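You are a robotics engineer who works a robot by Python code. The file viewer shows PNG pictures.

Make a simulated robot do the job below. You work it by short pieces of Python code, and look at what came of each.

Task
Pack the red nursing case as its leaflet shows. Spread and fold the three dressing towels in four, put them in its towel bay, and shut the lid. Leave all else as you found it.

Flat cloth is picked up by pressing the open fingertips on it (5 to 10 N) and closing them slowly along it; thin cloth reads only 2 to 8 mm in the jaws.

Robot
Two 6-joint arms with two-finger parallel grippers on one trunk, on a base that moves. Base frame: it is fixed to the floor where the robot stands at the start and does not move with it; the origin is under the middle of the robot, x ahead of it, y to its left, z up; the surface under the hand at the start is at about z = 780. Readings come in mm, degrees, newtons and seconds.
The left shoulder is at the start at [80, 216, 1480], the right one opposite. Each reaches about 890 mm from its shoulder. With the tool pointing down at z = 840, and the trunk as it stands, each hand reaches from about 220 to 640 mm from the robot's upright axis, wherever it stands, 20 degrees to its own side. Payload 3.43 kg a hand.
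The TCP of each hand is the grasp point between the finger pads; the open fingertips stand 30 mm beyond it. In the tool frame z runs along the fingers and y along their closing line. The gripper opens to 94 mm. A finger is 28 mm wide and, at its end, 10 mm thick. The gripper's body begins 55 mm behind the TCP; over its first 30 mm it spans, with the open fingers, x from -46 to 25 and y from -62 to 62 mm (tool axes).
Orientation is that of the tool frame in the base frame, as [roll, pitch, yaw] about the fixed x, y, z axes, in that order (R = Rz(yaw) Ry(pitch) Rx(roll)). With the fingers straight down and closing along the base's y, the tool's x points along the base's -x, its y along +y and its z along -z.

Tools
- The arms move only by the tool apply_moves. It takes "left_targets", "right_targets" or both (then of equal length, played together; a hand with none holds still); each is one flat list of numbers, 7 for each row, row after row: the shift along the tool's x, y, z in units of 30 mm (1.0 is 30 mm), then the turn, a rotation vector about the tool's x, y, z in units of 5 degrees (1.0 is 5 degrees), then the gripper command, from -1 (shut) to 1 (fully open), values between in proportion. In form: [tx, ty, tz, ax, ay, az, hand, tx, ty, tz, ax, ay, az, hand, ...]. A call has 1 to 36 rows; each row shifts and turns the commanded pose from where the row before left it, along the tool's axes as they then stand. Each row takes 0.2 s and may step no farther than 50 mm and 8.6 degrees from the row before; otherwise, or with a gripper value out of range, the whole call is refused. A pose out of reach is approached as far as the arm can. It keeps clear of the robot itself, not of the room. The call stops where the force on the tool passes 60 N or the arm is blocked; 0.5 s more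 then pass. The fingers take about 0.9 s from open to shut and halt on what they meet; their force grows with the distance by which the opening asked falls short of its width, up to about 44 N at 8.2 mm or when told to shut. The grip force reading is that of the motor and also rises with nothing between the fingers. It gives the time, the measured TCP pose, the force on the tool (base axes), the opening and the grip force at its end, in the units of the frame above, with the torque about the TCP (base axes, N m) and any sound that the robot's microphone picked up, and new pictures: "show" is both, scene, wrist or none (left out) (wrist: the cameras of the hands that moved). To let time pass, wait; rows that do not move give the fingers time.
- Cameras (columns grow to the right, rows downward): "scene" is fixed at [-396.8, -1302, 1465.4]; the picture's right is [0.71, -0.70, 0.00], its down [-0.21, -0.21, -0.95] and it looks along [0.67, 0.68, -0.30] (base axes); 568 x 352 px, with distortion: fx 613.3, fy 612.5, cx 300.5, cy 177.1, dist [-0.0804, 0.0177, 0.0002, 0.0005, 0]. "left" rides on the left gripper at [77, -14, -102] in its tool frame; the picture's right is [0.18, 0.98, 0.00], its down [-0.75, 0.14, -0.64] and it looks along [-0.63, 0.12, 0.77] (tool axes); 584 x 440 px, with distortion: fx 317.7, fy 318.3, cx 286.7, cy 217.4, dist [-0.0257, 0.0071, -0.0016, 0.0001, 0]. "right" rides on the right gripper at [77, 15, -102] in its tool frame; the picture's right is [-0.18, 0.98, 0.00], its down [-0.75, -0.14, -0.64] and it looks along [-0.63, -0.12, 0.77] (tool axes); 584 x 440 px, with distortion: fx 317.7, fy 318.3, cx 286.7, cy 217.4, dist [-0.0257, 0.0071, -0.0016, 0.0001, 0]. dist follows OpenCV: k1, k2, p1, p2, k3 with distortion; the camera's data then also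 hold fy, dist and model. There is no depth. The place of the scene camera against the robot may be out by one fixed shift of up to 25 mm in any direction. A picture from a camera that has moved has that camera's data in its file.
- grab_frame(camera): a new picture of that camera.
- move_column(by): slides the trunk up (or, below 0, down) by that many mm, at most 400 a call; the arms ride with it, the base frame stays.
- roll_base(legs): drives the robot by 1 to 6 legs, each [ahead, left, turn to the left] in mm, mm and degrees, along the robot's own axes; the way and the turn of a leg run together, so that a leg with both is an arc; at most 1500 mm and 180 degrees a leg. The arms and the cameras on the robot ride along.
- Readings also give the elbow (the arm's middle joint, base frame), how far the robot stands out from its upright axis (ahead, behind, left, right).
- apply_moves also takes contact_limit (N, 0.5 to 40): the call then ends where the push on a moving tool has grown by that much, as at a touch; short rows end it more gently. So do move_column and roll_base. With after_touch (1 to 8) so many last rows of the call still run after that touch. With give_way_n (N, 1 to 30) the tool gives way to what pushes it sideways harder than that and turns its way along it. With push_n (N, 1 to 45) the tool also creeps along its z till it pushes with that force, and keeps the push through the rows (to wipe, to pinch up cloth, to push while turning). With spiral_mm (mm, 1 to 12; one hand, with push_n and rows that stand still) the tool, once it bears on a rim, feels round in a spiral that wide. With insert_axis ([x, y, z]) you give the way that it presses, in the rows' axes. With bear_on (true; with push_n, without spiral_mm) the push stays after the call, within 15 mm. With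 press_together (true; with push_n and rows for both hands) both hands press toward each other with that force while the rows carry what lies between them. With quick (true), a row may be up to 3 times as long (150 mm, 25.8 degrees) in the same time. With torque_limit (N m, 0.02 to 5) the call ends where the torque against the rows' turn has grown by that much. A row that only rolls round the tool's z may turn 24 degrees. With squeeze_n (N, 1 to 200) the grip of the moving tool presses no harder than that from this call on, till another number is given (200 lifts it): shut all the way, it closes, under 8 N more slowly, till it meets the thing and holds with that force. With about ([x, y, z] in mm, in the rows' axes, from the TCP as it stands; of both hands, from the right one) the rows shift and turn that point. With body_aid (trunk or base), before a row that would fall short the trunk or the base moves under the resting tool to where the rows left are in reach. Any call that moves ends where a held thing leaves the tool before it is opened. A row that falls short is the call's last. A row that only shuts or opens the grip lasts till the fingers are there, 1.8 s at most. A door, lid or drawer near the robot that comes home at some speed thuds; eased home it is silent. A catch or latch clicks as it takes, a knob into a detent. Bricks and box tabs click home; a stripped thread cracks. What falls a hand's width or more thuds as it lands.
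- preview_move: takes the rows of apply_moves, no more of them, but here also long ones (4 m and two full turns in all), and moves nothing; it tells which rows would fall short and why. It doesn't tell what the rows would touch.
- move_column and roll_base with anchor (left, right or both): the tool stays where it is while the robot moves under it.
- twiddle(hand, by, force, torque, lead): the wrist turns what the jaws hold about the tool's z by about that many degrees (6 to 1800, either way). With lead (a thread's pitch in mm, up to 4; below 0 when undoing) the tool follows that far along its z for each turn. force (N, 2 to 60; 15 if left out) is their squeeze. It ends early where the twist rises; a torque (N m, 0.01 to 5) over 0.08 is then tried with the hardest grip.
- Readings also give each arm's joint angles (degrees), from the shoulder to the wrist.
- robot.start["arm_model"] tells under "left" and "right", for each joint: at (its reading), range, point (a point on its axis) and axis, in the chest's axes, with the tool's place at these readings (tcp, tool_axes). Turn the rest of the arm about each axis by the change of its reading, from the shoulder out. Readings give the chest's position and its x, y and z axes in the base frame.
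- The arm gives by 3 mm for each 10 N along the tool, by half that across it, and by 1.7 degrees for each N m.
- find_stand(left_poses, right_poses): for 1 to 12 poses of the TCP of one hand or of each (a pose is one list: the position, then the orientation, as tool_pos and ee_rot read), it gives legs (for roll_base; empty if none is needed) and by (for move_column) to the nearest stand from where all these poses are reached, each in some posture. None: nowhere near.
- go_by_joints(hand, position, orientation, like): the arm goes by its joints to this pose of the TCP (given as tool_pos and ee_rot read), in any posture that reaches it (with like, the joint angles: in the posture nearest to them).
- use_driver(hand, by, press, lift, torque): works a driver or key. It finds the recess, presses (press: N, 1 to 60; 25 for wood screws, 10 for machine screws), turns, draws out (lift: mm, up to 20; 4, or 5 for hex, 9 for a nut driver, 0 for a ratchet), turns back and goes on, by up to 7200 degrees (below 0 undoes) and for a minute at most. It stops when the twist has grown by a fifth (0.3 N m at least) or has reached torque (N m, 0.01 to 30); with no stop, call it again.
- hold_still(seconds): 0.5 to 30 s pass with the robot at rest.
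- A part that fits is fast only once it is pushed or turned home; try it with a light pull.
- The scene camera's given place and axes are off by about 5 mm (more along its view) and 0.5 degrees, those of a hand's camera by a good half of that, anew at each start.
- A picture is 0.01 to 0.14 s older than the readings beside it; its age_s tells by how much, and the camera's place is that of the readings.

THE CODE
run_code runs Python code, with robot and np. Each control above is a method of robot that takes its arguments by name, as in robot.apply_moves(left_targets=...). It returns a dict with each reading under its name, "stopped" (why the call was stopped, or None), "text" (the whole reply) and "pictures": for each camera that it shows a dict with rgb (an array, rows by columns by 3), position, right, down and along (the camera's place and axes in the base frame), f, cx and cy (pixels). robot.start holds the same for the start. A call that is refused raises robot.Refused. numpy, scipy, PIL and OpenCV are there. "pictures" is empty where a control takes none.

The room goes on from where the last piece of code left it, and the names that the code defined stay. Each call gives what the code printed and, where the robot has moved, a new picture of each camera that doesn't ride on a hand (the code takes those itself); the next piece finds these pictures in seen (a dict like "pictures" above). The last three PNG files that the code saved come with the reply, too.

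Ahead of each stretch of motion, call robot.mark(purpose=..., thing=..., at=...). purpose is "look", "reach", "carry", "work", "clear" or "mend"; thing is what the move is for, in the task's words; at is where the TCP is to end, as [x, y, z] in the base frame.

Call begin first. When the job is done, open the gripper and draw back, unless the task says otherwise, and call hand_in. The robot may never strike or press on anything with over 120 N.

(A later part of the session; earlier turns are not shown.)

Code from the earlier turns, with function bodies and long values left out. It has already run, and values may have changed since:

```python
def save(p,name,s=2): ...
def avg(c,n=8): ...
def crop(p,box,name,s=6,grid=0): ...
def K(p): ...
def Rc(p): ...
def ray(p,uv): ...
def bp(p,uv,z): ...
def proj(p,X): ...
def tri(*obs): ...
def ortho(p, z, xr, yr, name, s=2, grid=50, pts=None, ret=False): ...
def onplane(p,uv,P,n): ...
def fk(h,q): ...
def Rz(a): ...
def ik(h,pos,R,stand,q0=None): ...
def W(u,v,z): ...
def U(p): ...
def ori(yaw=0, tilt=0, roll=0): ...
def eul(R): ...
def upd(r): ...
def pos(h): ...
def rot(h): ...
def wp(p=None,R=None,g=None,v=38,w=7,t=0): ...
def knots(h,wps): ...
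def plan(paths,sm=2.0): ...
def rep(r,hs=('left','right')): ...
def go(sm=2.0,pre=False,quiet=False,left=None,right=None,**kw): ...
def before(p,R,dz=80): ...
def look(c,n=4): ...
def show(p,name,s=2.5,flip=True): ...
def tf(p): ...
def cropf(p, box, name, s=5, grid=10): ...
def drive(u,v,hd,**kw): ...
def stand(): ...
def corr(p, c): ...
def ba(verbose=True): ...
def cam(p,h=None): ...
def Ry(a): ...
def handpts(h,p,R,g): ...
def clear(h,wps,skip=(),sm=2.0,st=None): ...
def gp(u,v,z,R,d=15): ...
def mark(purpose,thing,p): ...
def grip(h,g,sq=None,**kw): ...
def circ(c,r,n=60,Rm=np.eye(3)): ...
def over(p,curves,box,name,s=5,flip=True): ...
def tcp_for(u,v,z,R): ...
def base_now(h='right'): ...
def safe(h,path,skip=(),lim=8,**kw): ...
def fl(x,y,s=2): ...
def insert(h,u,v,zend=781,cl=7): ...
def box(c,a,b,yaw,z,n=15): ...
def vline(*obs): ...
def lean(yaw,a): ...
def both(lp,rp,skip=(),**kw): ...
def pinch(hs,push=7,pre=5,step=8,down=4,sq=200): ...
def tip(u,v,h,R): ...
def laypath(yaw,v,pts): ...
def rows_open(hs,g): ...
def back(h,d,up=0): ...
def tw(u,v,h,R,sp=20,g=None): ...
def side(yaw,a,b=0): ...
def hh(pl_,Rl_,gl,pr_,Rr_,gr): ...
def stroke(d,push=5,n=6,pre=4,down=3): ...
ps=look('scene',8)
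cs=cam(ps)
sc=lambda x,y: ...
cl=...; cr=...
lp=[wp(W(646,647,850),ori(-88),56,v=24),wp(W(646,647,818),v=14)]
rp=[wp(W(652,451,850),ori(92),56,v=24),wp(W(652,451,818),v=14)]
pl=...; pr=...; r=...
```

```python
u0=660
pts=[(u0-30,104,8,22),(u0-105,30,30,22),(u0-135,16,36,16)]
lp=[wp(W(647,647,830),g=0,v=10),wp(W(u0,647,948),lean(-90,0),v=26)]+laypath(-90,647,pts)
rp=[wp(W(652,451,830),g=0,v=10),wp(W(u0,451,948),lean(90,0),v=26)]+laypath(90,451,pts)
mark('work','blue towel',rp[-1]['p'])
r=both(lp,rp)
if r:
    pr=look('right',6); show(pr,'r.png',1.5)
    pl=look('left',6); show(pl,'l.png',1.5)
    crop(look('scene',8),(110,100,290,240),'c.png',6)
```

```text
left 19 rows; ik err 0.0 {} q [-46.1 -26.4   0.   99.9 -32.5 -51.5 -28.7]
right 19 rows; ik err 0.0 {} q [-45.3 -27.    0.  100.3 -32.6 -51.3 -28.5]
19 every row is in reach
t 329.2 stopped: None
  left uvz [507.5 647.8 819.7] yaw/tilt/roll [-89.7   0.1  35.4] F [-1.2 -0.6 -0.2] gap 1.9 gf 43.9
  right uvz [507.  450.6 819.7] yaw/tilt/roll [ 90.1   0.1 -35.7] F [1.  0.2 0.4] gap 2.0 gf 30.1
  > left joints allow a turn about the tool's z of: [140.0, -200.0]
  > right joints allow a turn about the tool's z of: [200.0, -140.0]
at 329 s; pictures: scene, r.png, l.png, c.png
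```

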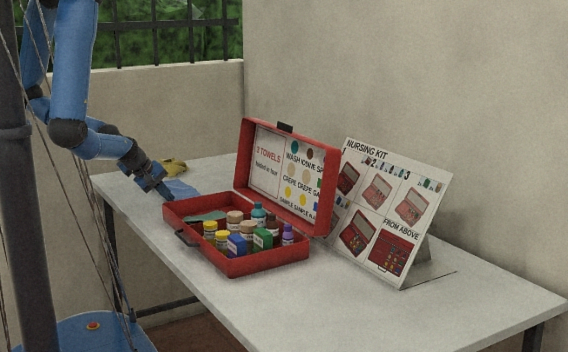

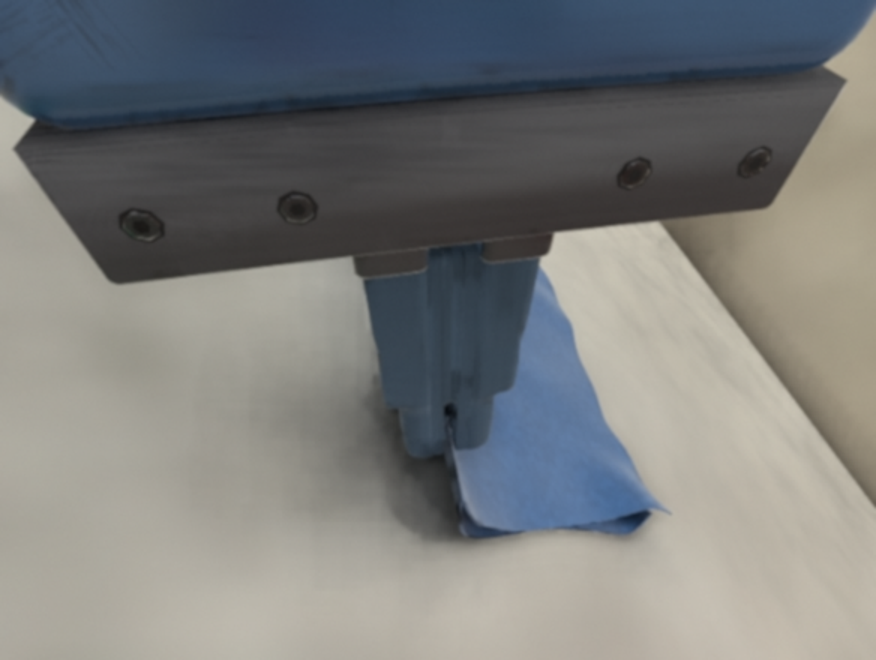

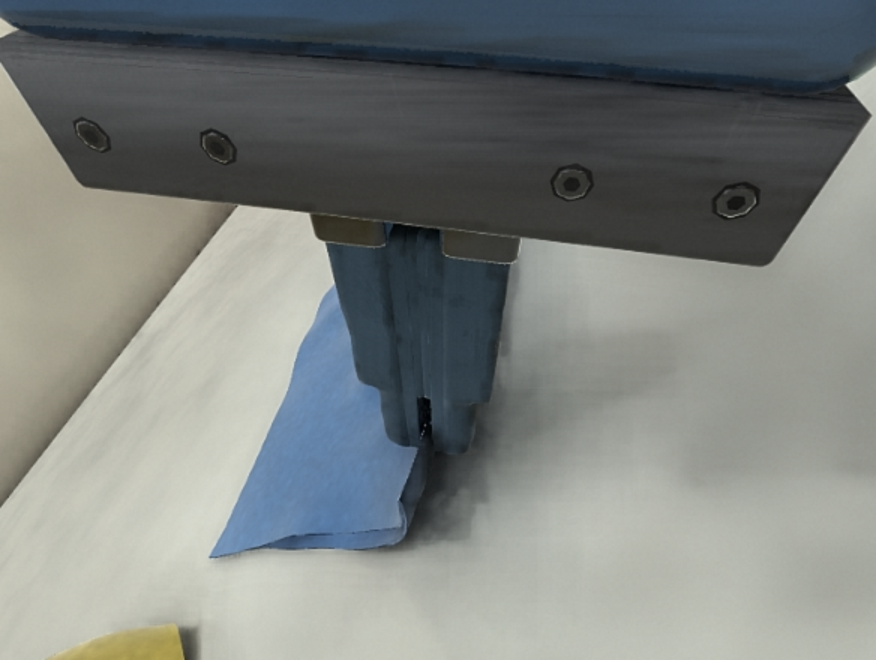

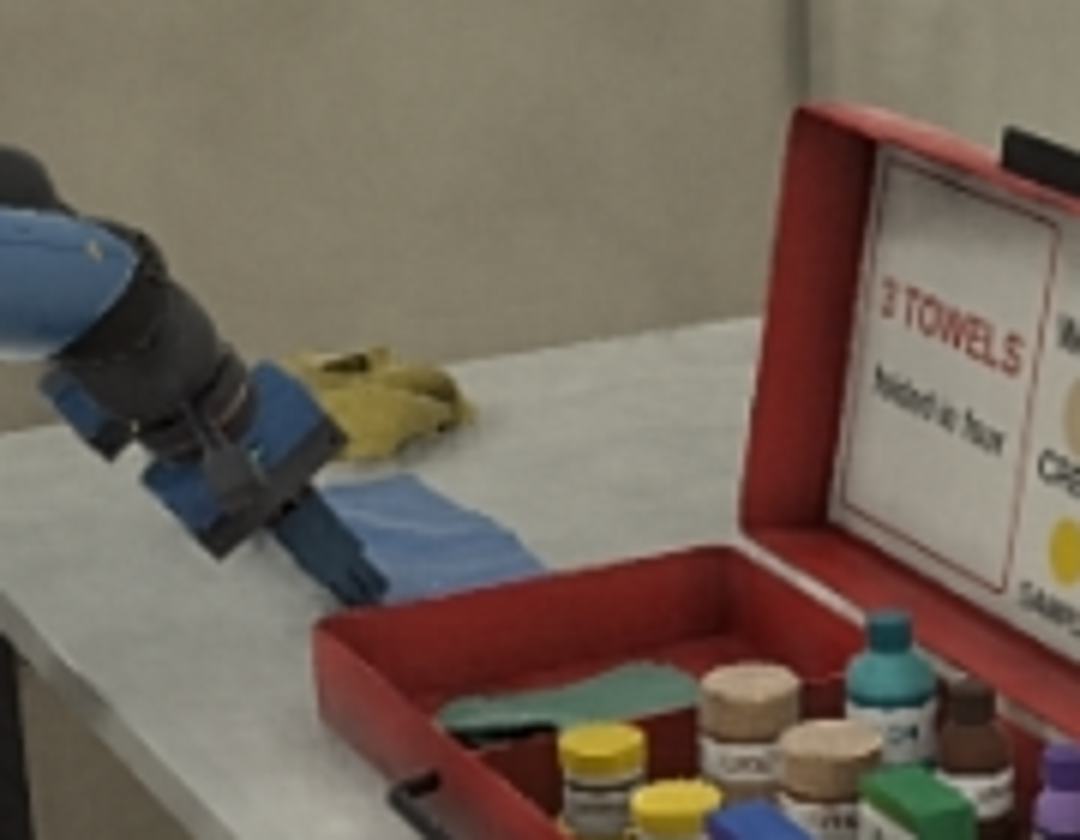

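```python
mark('clear','blue towel',W(585,549,905))
lp=[wp(pos('left')+[0,0,3],g=16,v=3,t=3),wp(back('left',30,-2),g=16,v=12),wp(back('left',50,17),g=16,v=18),wp(W(510,700,920),lean(-50,22),30,v=30,w=8),wp(W(560,770,970),lean(-10,12),44,v=32,w=8)]
rp=[wp(pos('right')+[0,0,3],g=16,v=3,t=3),wp(back('right',30,-2),g=16,v=12),wp(back('right',50,17),g=16,v=18),wp(W(520,490,905),lean(45,18),40,v=30,w=8),wp(W(575,549,915),ori(0,0),56,v=30,w=8)]
r=both(lp,rp)
if r:
    pr=look('right',6);pl=look('left',6);cl=cam(pl);cr=cam(pr)
    ortho(cr,786,(480,700),(390,710),'o1.png',3.4,20)
    show(pl,'l.png',2)
    crop(look('scene',8),(110,100,290,240),'c.png',6)
```

```text
left 20 rows; ik err 0.0 {} q [  0.5 -16.    0.  126.2   0.2 -98.2 -10.9]
right 22 rows; ik err 0.0 {} q [ -35.     2.2    0.    99.2    0.  -101.4   35.4]
22 every row is in reach
t 334.2 stopped: None
  left uvz [559.6 769.9 970.2] yaw/tilt/roll [-10.4  12.3   2.4] F [-0.2  0.9  0.1] gap 45.1 gf 0.1
  right uvz [574.9 549.7 914.7] yaw/tilt/roll [ 0.   0.1 -0.1] F [-0.8  1.   1. ] gap 54.9 gf 0.1
  > left joints allow a turn about the tool's z of: [160.0, -180.0]
  > right joints allow a turn about the tool's z of: [130.0, -200.0]
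at 334 s; pictures: scene, o1.png, l.png, c.png
```

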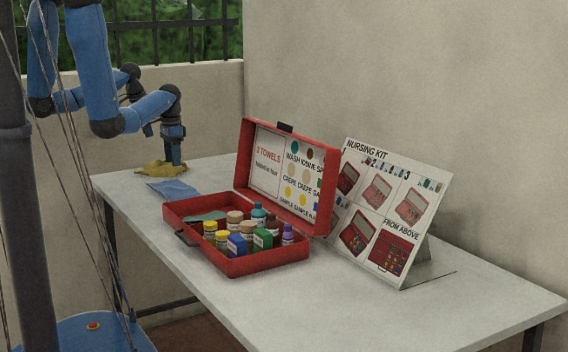

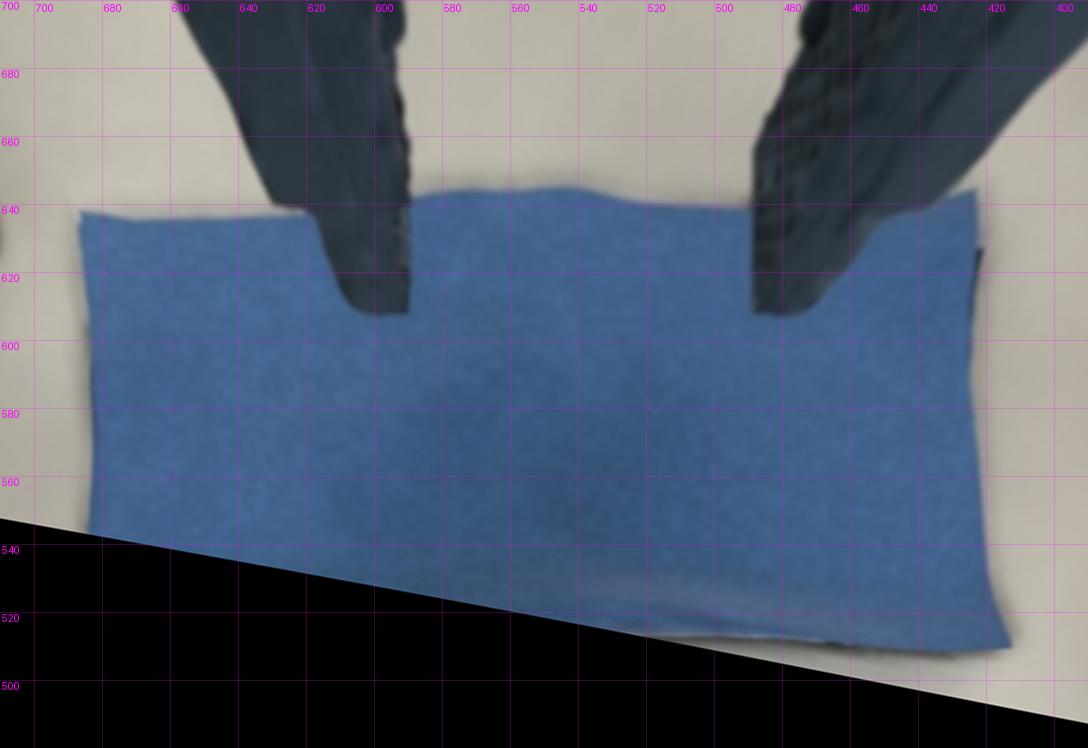

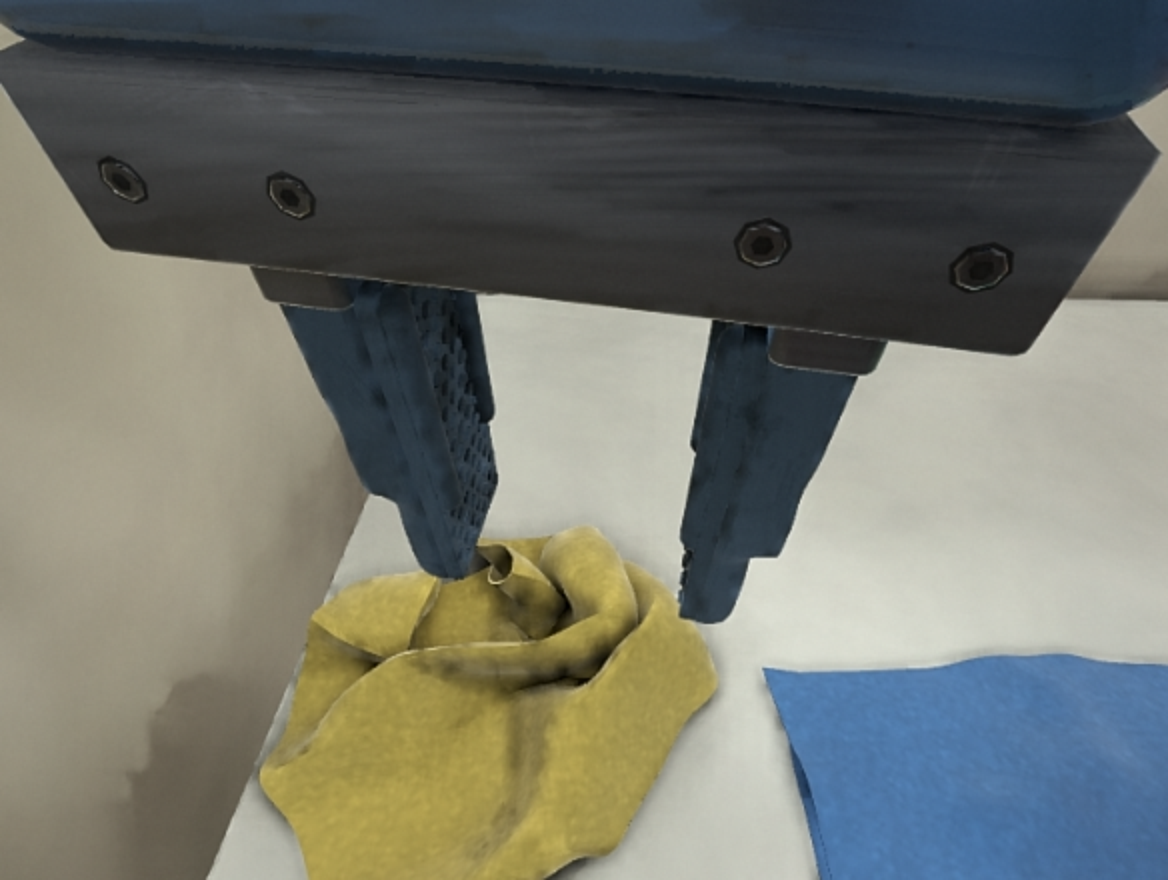

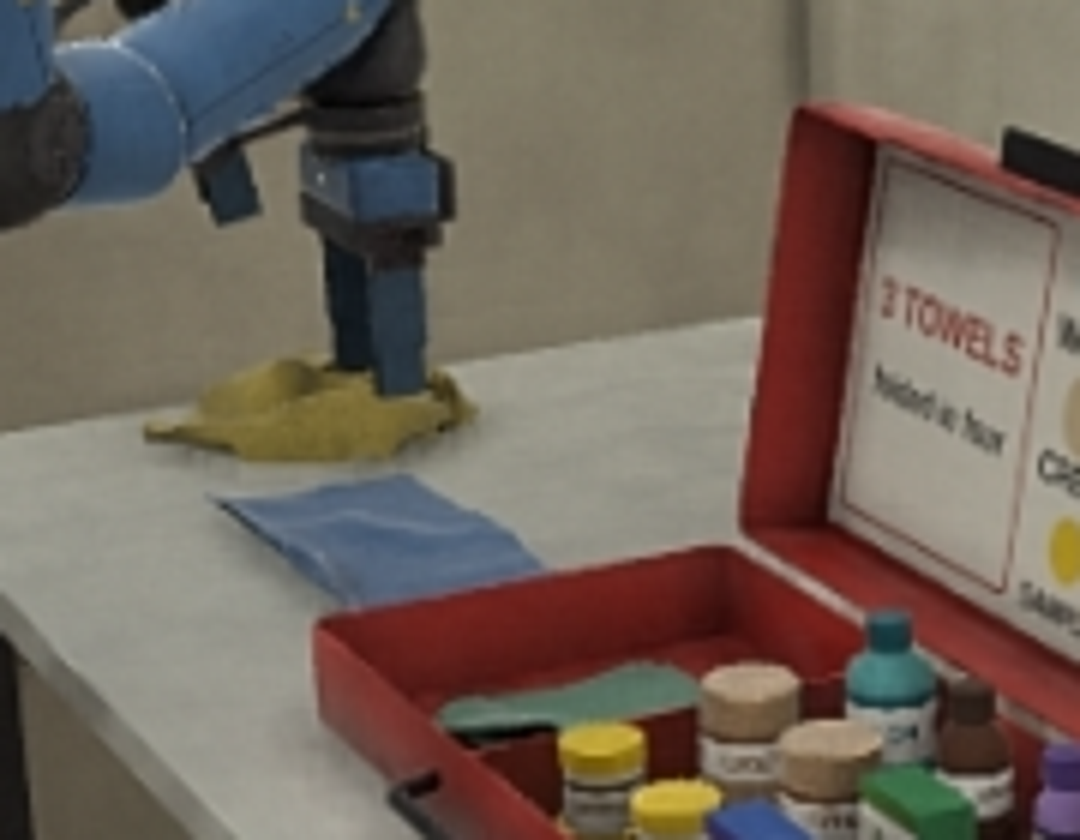

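```python
pyl=pl
def baypath(dh,u=568):
    return [tw(u,410,150,ori(0,0,20),30),tw(u,350,128,ori(0,0,25),24),tw(u,290,98+dh*.3,ori(0,0,28),20),tw(u,250,74+dh*.6,ori(0,0,28),16),tw(u,226,48+dh,ori(0,0,24),14),tw(u,200,25+dh,ori(0,0,17),14),tw(u,178,20+dh,ori(0,0,12),12)]
pth=[wp(W(580,553,812)),wp(W(580,545,950))]+baypath(12,572)
clear('right',pth);t=go(right=pth,pre=True)
mark('reach','blue towel',W(581,553,812))
r=go(right=[wp(W(581,553,850),ori(0),56,v=26),wp(W(581,553,820),v=14)])
r=pinch(['right'],push=9,pre=5,step=7)
pr=look('right',6); show(pr,'r.png',2)
pl=look('left',6); show(pl,'l.png',2)
```

```text
right 29 rows; ik err 0.0 {'div': (0, 27, 9), 'wash': (16, 28, 40), 'crepeA': (20, 28, 15)} q [ 35.    1.5   0.   86.3   9.9 -94.6 -34.4]
29 every row is in reach
t 335.9 stopped: None
  right uvz [581.3 552.7 819.8] yaw/tilt/roll [ 0.1  0.1 -0.1] F [-0.1  1.3  1.2] gap 54.9 gf 0.0
  > right joints allow a turn about the tool's z of: [130.0, -200.0]
t 345.5 stopped: None
  right uvz [581.9 553.7 812.3] yaw/tilt/roll [ 0.1  0.2 -0.1] F [1.1 0.3 9.1] gap 8.3 gf 7.1
  > right joints allow a turn about the tool's z of: [130.0, -200.0]
at 346 s; pictures: scene, r.png, l.png
```

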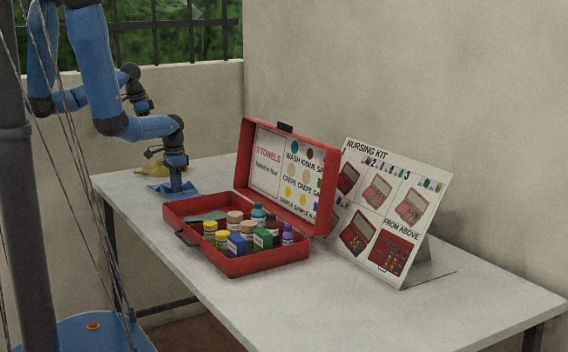

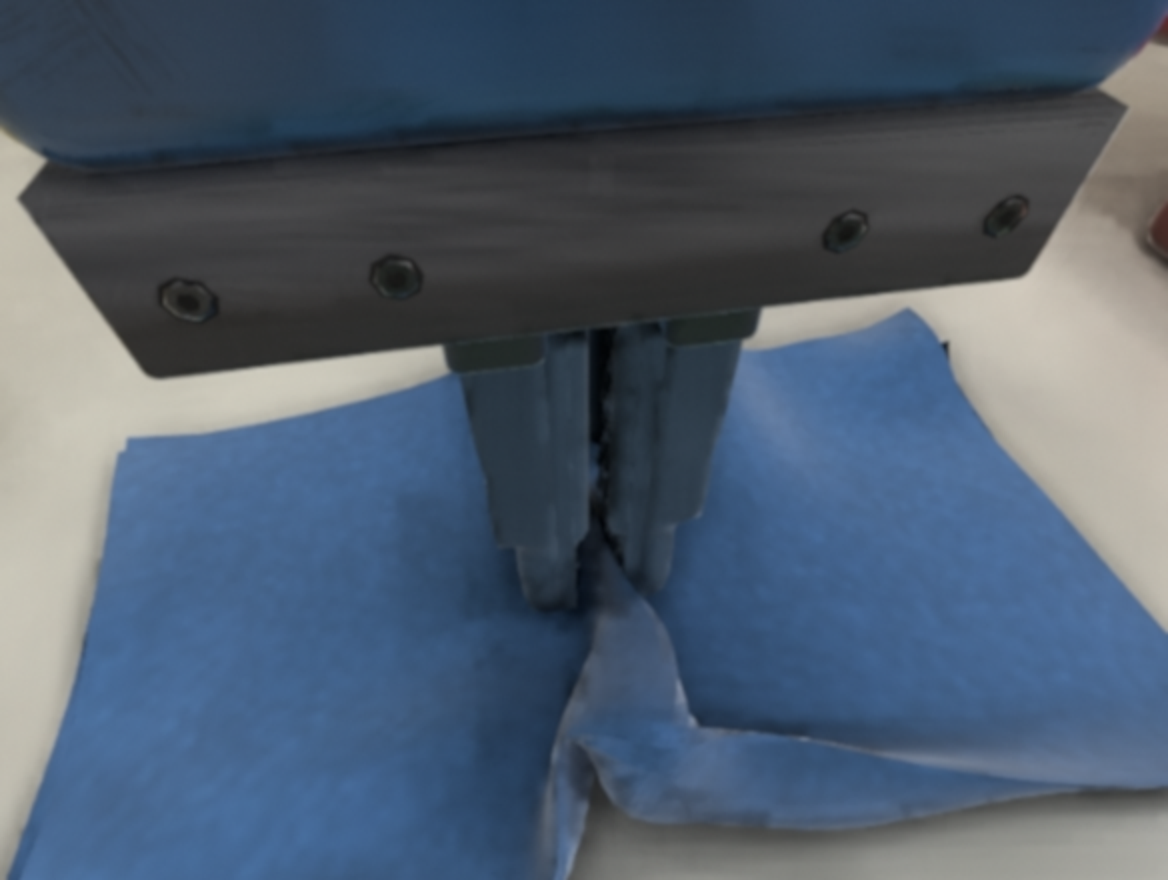

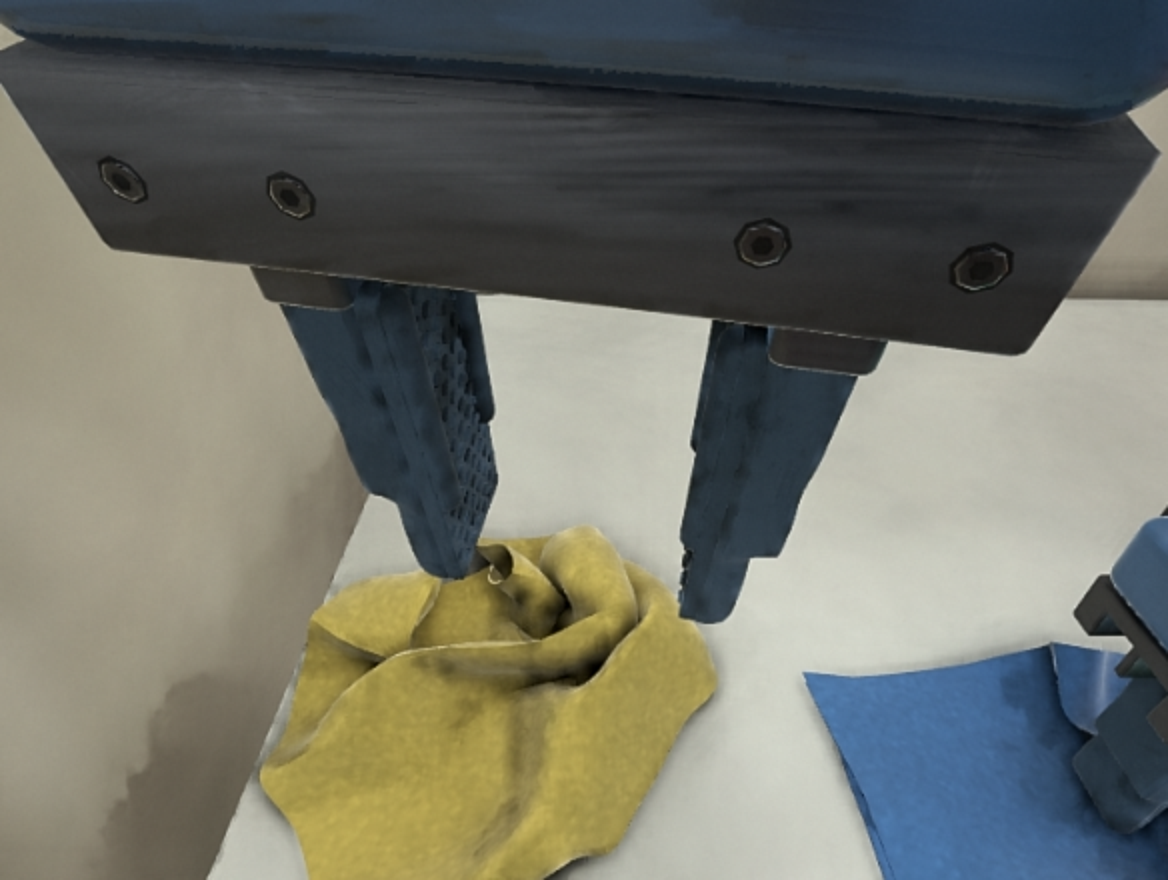

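```python
mark('work','blue towel',W(581,548,872))
grip('right',0)
r=go(right=[wp(W(582,553,824),g=0,v=7),wp(W(581,549,868),v=16)])
pr=look('right',6); show(pr,'r.png',2)
pl=look('left',6); show(pl,'l.png',2)
crop(look('scene',8),(110,100,290,240),'c.png',6)
```

```text
t 345.8 stopped: None
  right uvz [581.9 553.7 812.3] yaw/tilt/roll [ 0.1  0.2 -0.1] F [1.3 0.3 8.9] gap 8.3 gf 7.0
  > right joints allow a turn about the tool's z of: [130.0, -200.0]
t 347.5 stopped: None
  right uvz [579.7 548.1 864.7] yaw/tilt/roll [ 0.2  0.1 -0.1] F [1.4 2.  0.8] gap 2.7 gf 38.7
  > right joints allow a turn about the tool's z of: [130.0, -200.0]
at 348 s; pictures: scene, r.png, l.png, c.png
```

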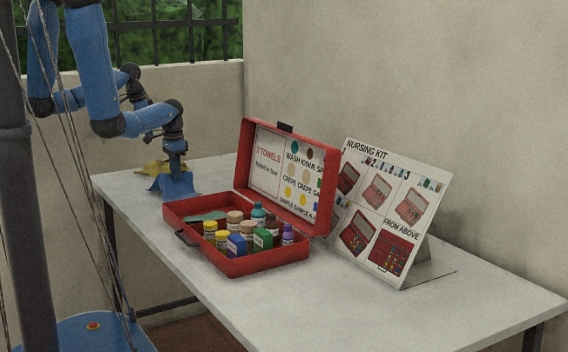

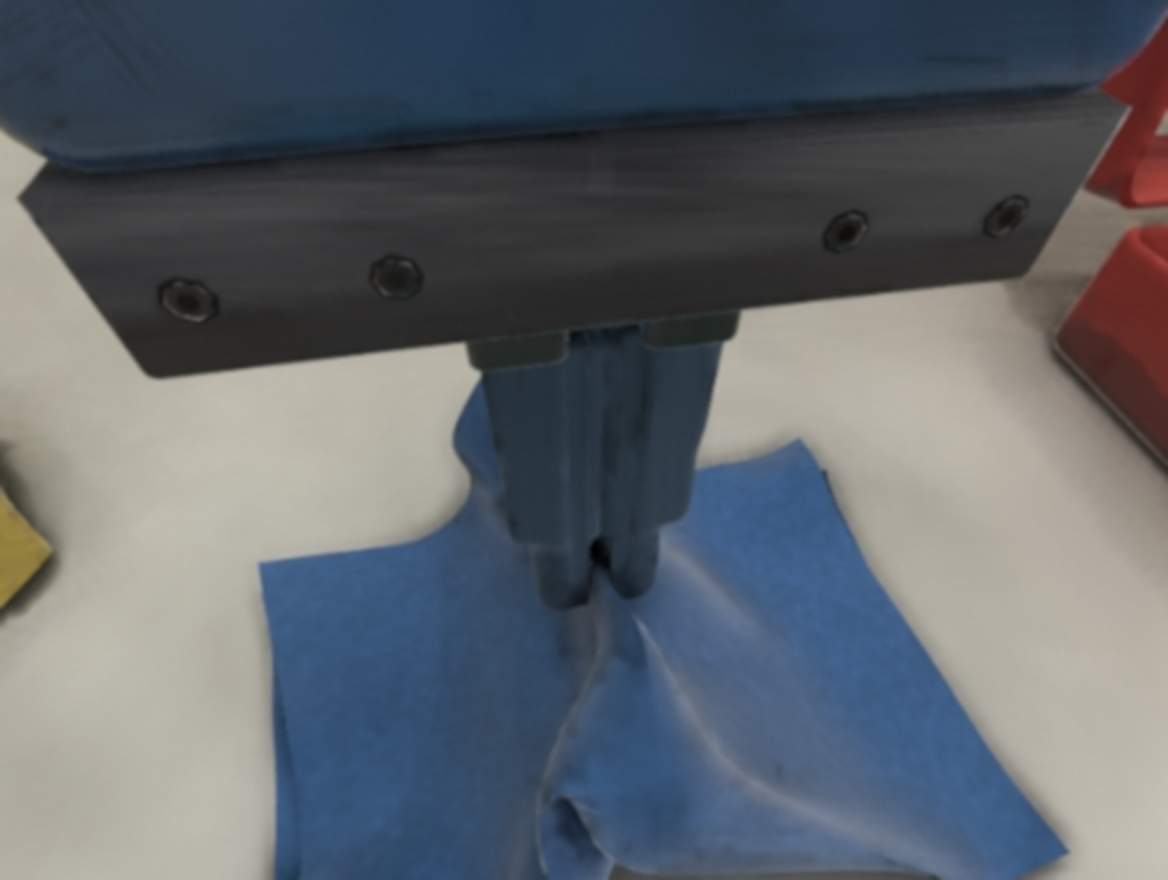

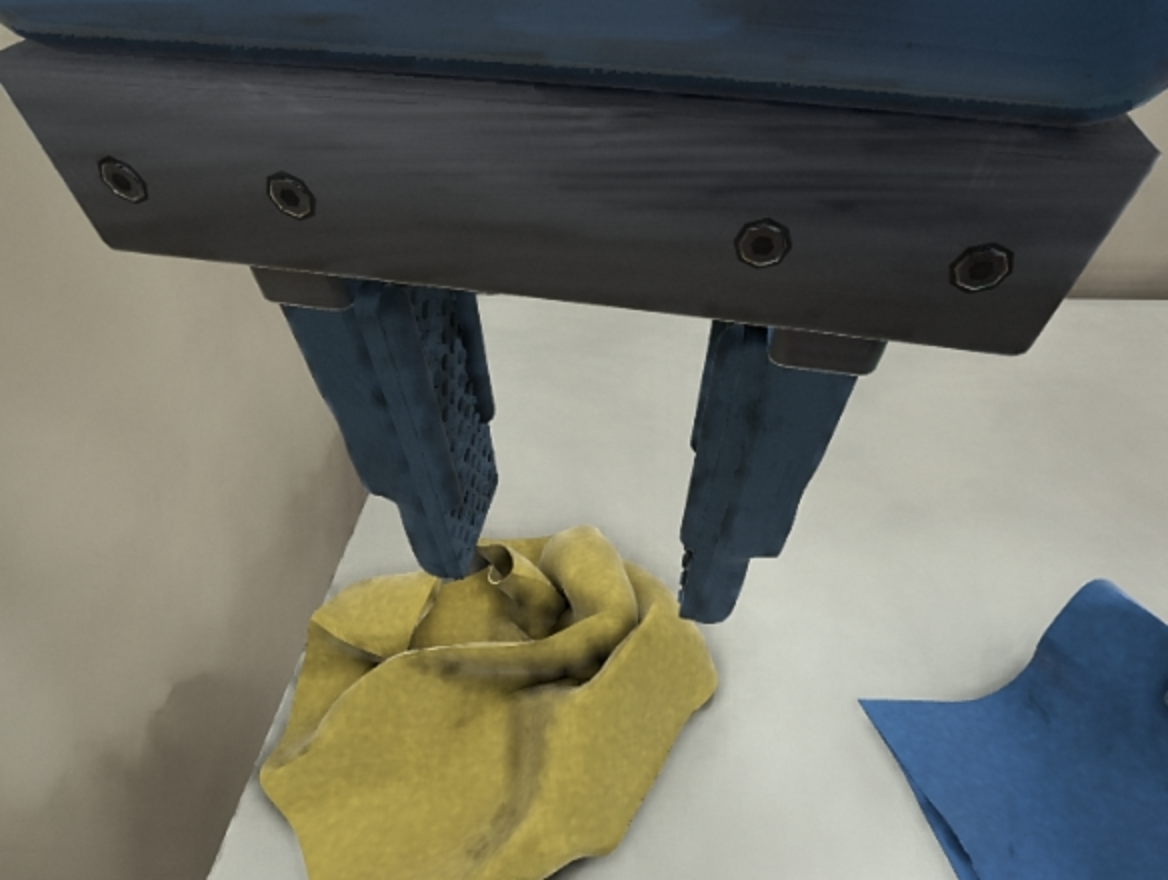

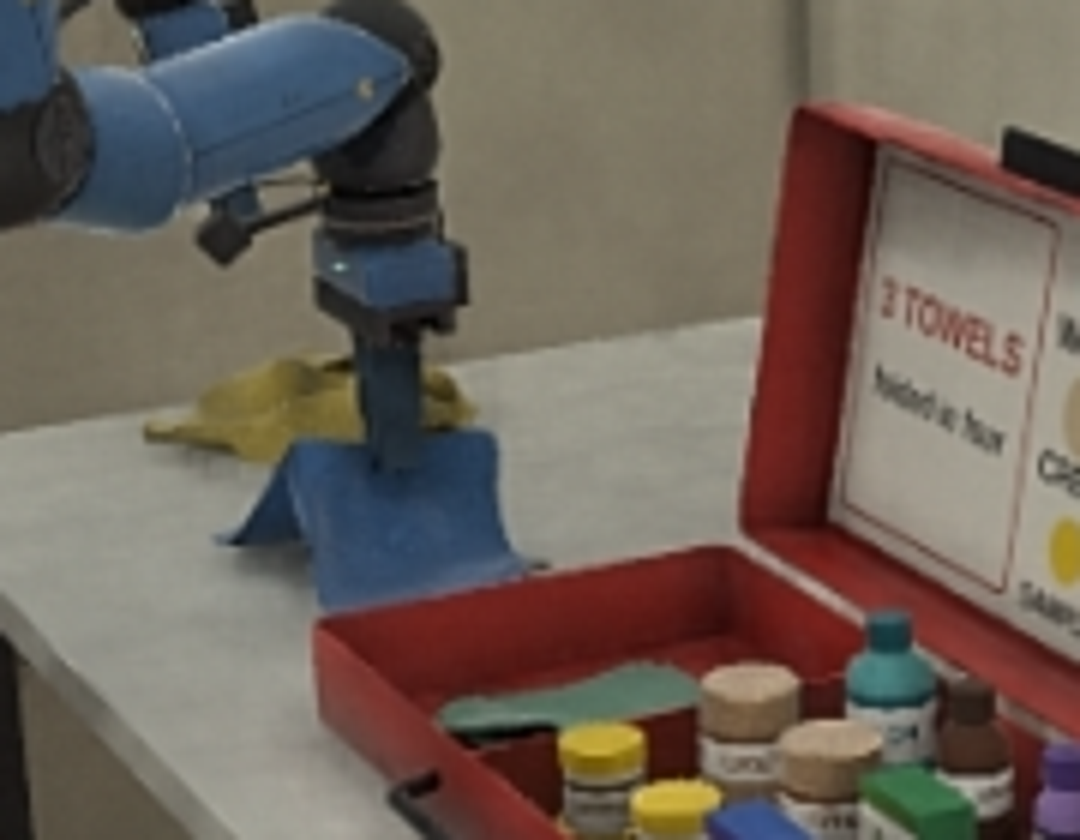

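```python
pth=[wp(W(580,535,945),g=0,v=24),tw(574,440,150,ori(0,0,16),28)]
mark('carry','blue towel',tip(572,178,32,ori(0,0,12)))
r=safe('right',pth)
pr=look('right',6); show(pr,'r.png',2)
pl=look('left',6); show(pl,'l.png',2)
crop(look('scene',8),(110,100,290,240),'c.png',6)
```

```text
right 10 rows; ik err 0.0 {} q [  -7.3   -7.3    0.   116.2   16.5 -106.    12.7]
10 every row is in reach
t 349.9 stopped: None
  right uvz [574.  431.6 961.1] yaw/tilt/roll [-0.1  0.2 15.9] F [ 0.4  1.4 -0.8] gap 2.7 gf 38.3
  > right joints allow a turn about the tool's z of: [150.0, -180.0]
at 350 s; pictures: scene, r.png, l.png, c.png
```

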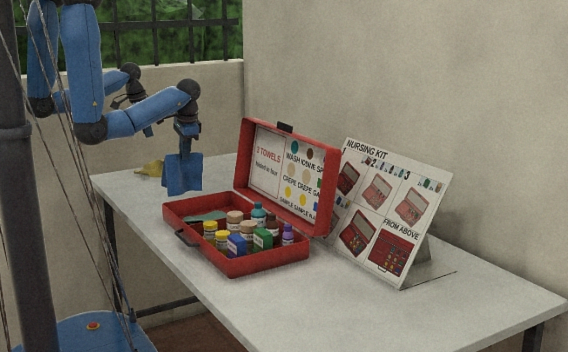

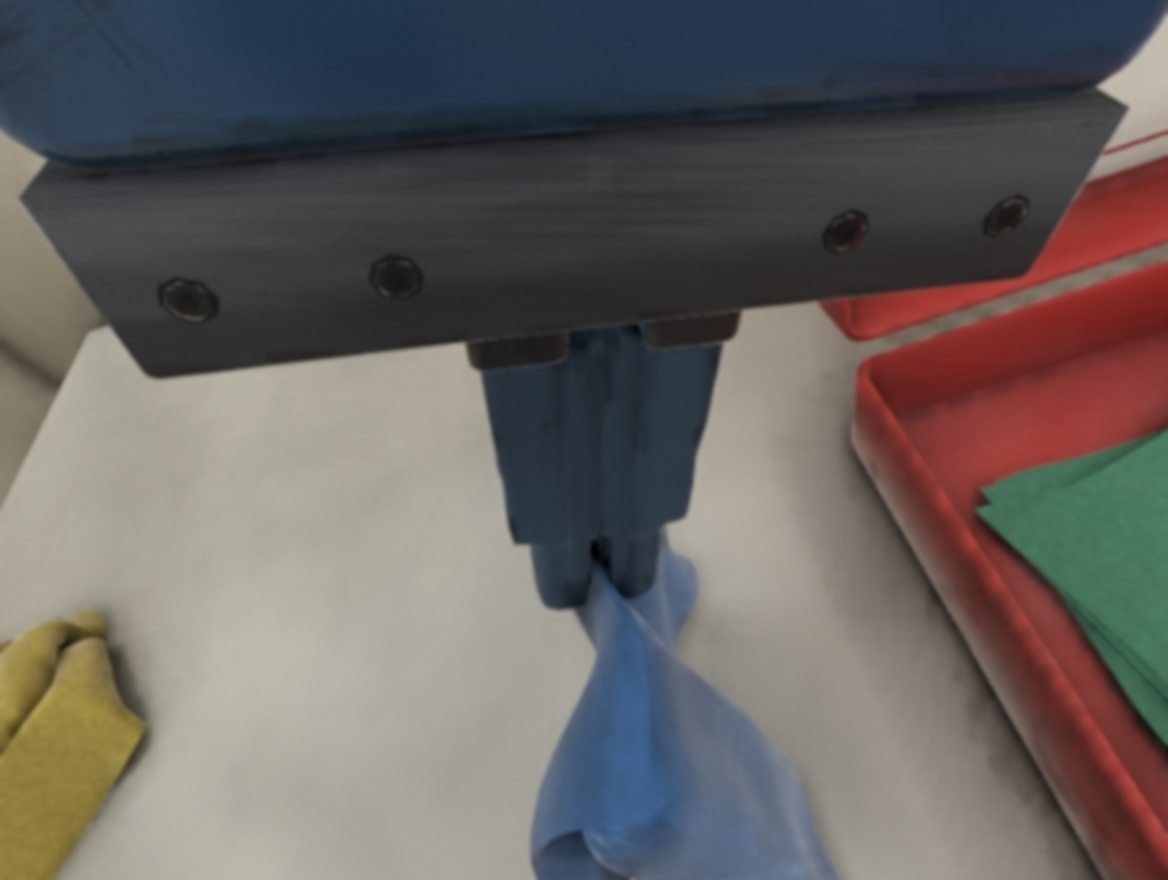

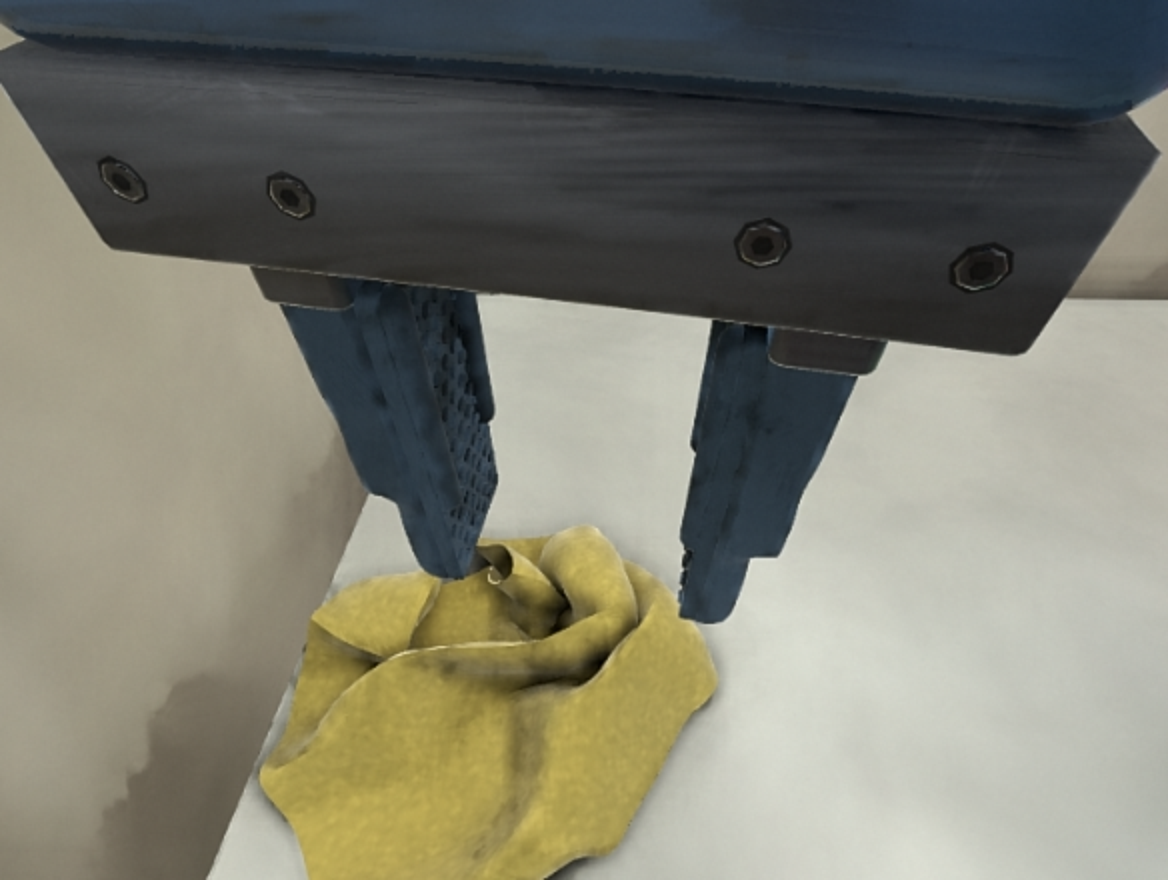

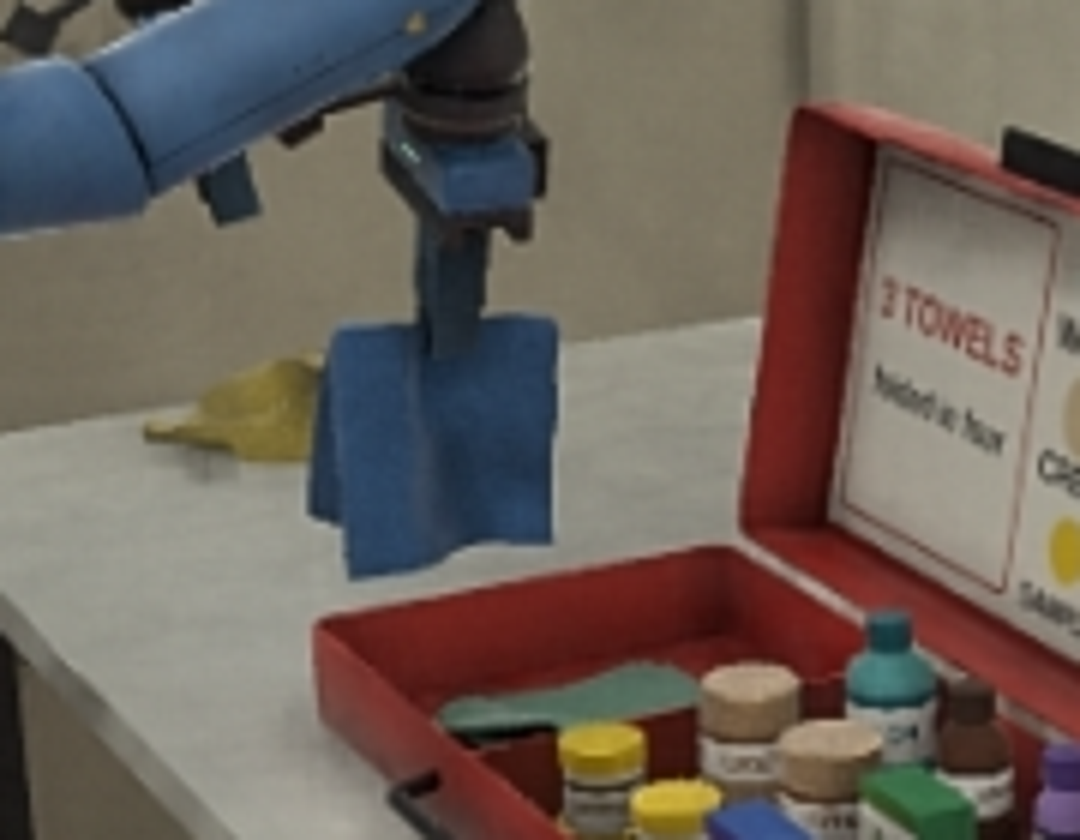

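```python
pth=baypath(11,580)[1:]
mark('carry','blue towel',pth[-1]['p'])
r=safe('right',pth)
pr=look('right',6); show(pr,'r.png',2)
crop(look('scene',8),(140,150,290,260),'c.png',7)
```

```text
right 19 rows; ik err 0.0 {'div': (23, 18, 9), 'wash': (11, 18, 40), 'crepeA': (24, 18, 50)} q [ 34.3   2.6   0.   84.8  10.  -94.1 -33.7]
19 every row is in reach
t 354.5 stopped: None
  right uvz [579.4 171.3 840.9] yaw/tilt/roll [ 0.  -0.4 12. ] F [0.5 2.7 2.8] gap 2.7 gf 38.7
  > right joints allow a turn about the tool's z of: [200.0, -130.0]
at 355 s; pictures: scene, r.png, c.png
```

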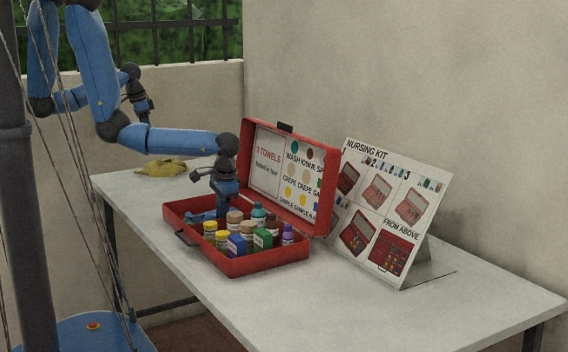

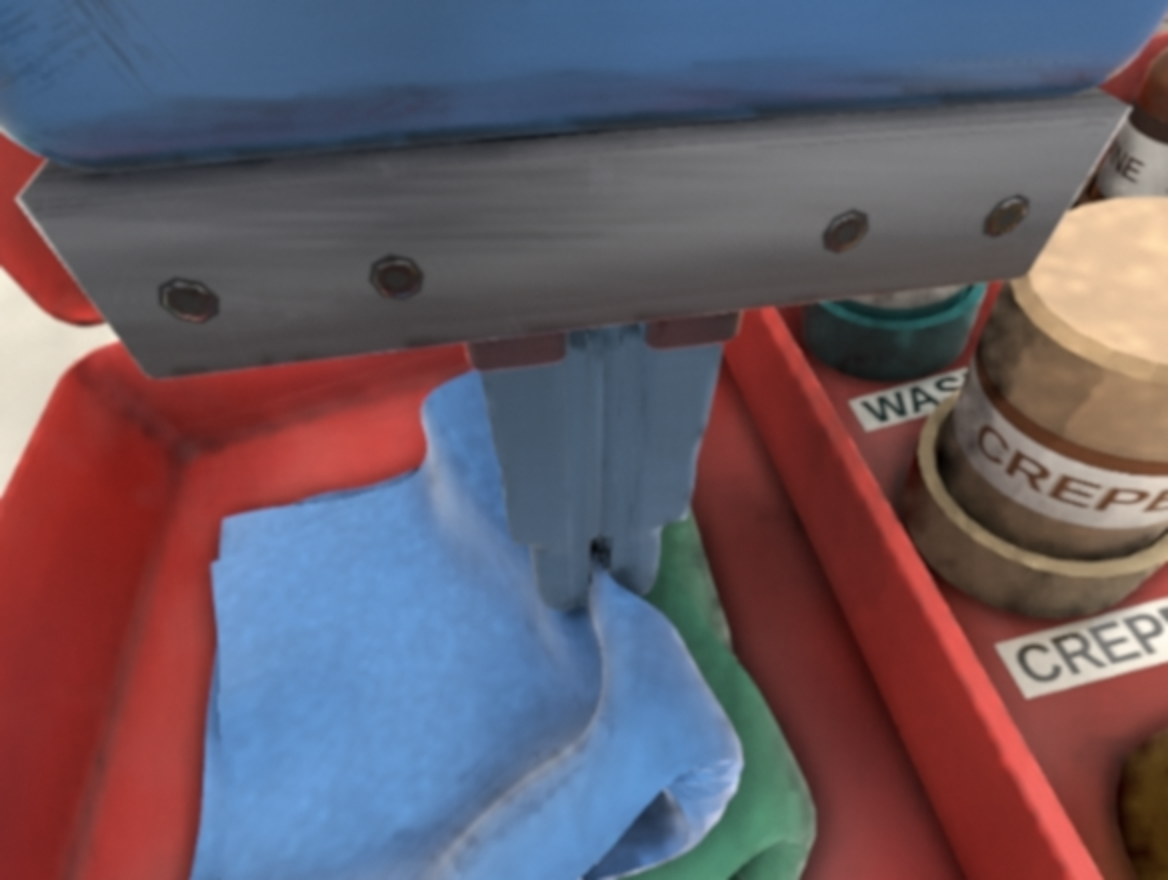

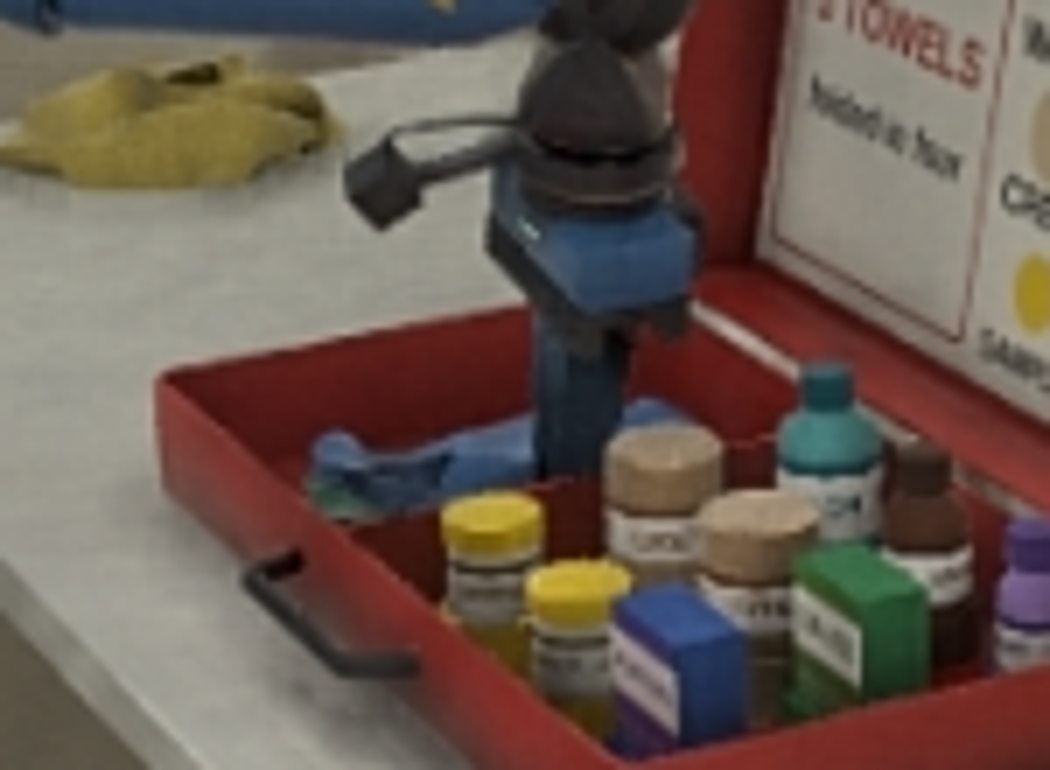

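```python
mark('clear','blue towel',W(530,250,945))
grip('right',18)
r=safe('right',[tw(580,168,58,ori(0,0,12),10,18),tw(567,185,110,ori(0,0,6),20),wp(W(530,250,945),ori(0,4,0),30,v=26)])
pr=look('right',6); show(pr,'r.png',2);cr=cam(pr)
ortho(cr,805,(440,700),(100,340),'o1.png',3.6,20)
crop(look('scene',8),(140,150,290,260),'c.png',7)
```

```text
t 355.3 stopped: None
  right uvz [578.7 171.8 840.5] yaw/tilt/roll [ 0.  -0.4 12. ] F [0.9 2.  3. ] gap 17.9 gf 0.1
  > right joints allow a turn about the tool's z of: [200.0, -130.0]
right 12 rows; ik err 0.0 {'div': (9, 2, 9), 'wash': (11, 0, 40), 'crepeA': (25, 0, 50)} q [  19.7  -15.1    0.   121.6    1.3 -102.8  -19. ]
12 every row is in reach
t 358.3 stopped: None
  right uvz [530.  249.8 945.3] yaw/tilt/roll [0.1 4.3 0.2] F [ 0.  -0.6 -0.4] gap 29.8 gf 0.0
  > right joints allow a turn about the tool's z of: [190.0, -150.0]
at 358 s; pictures: scene, r.png, o1.png, c.png
```

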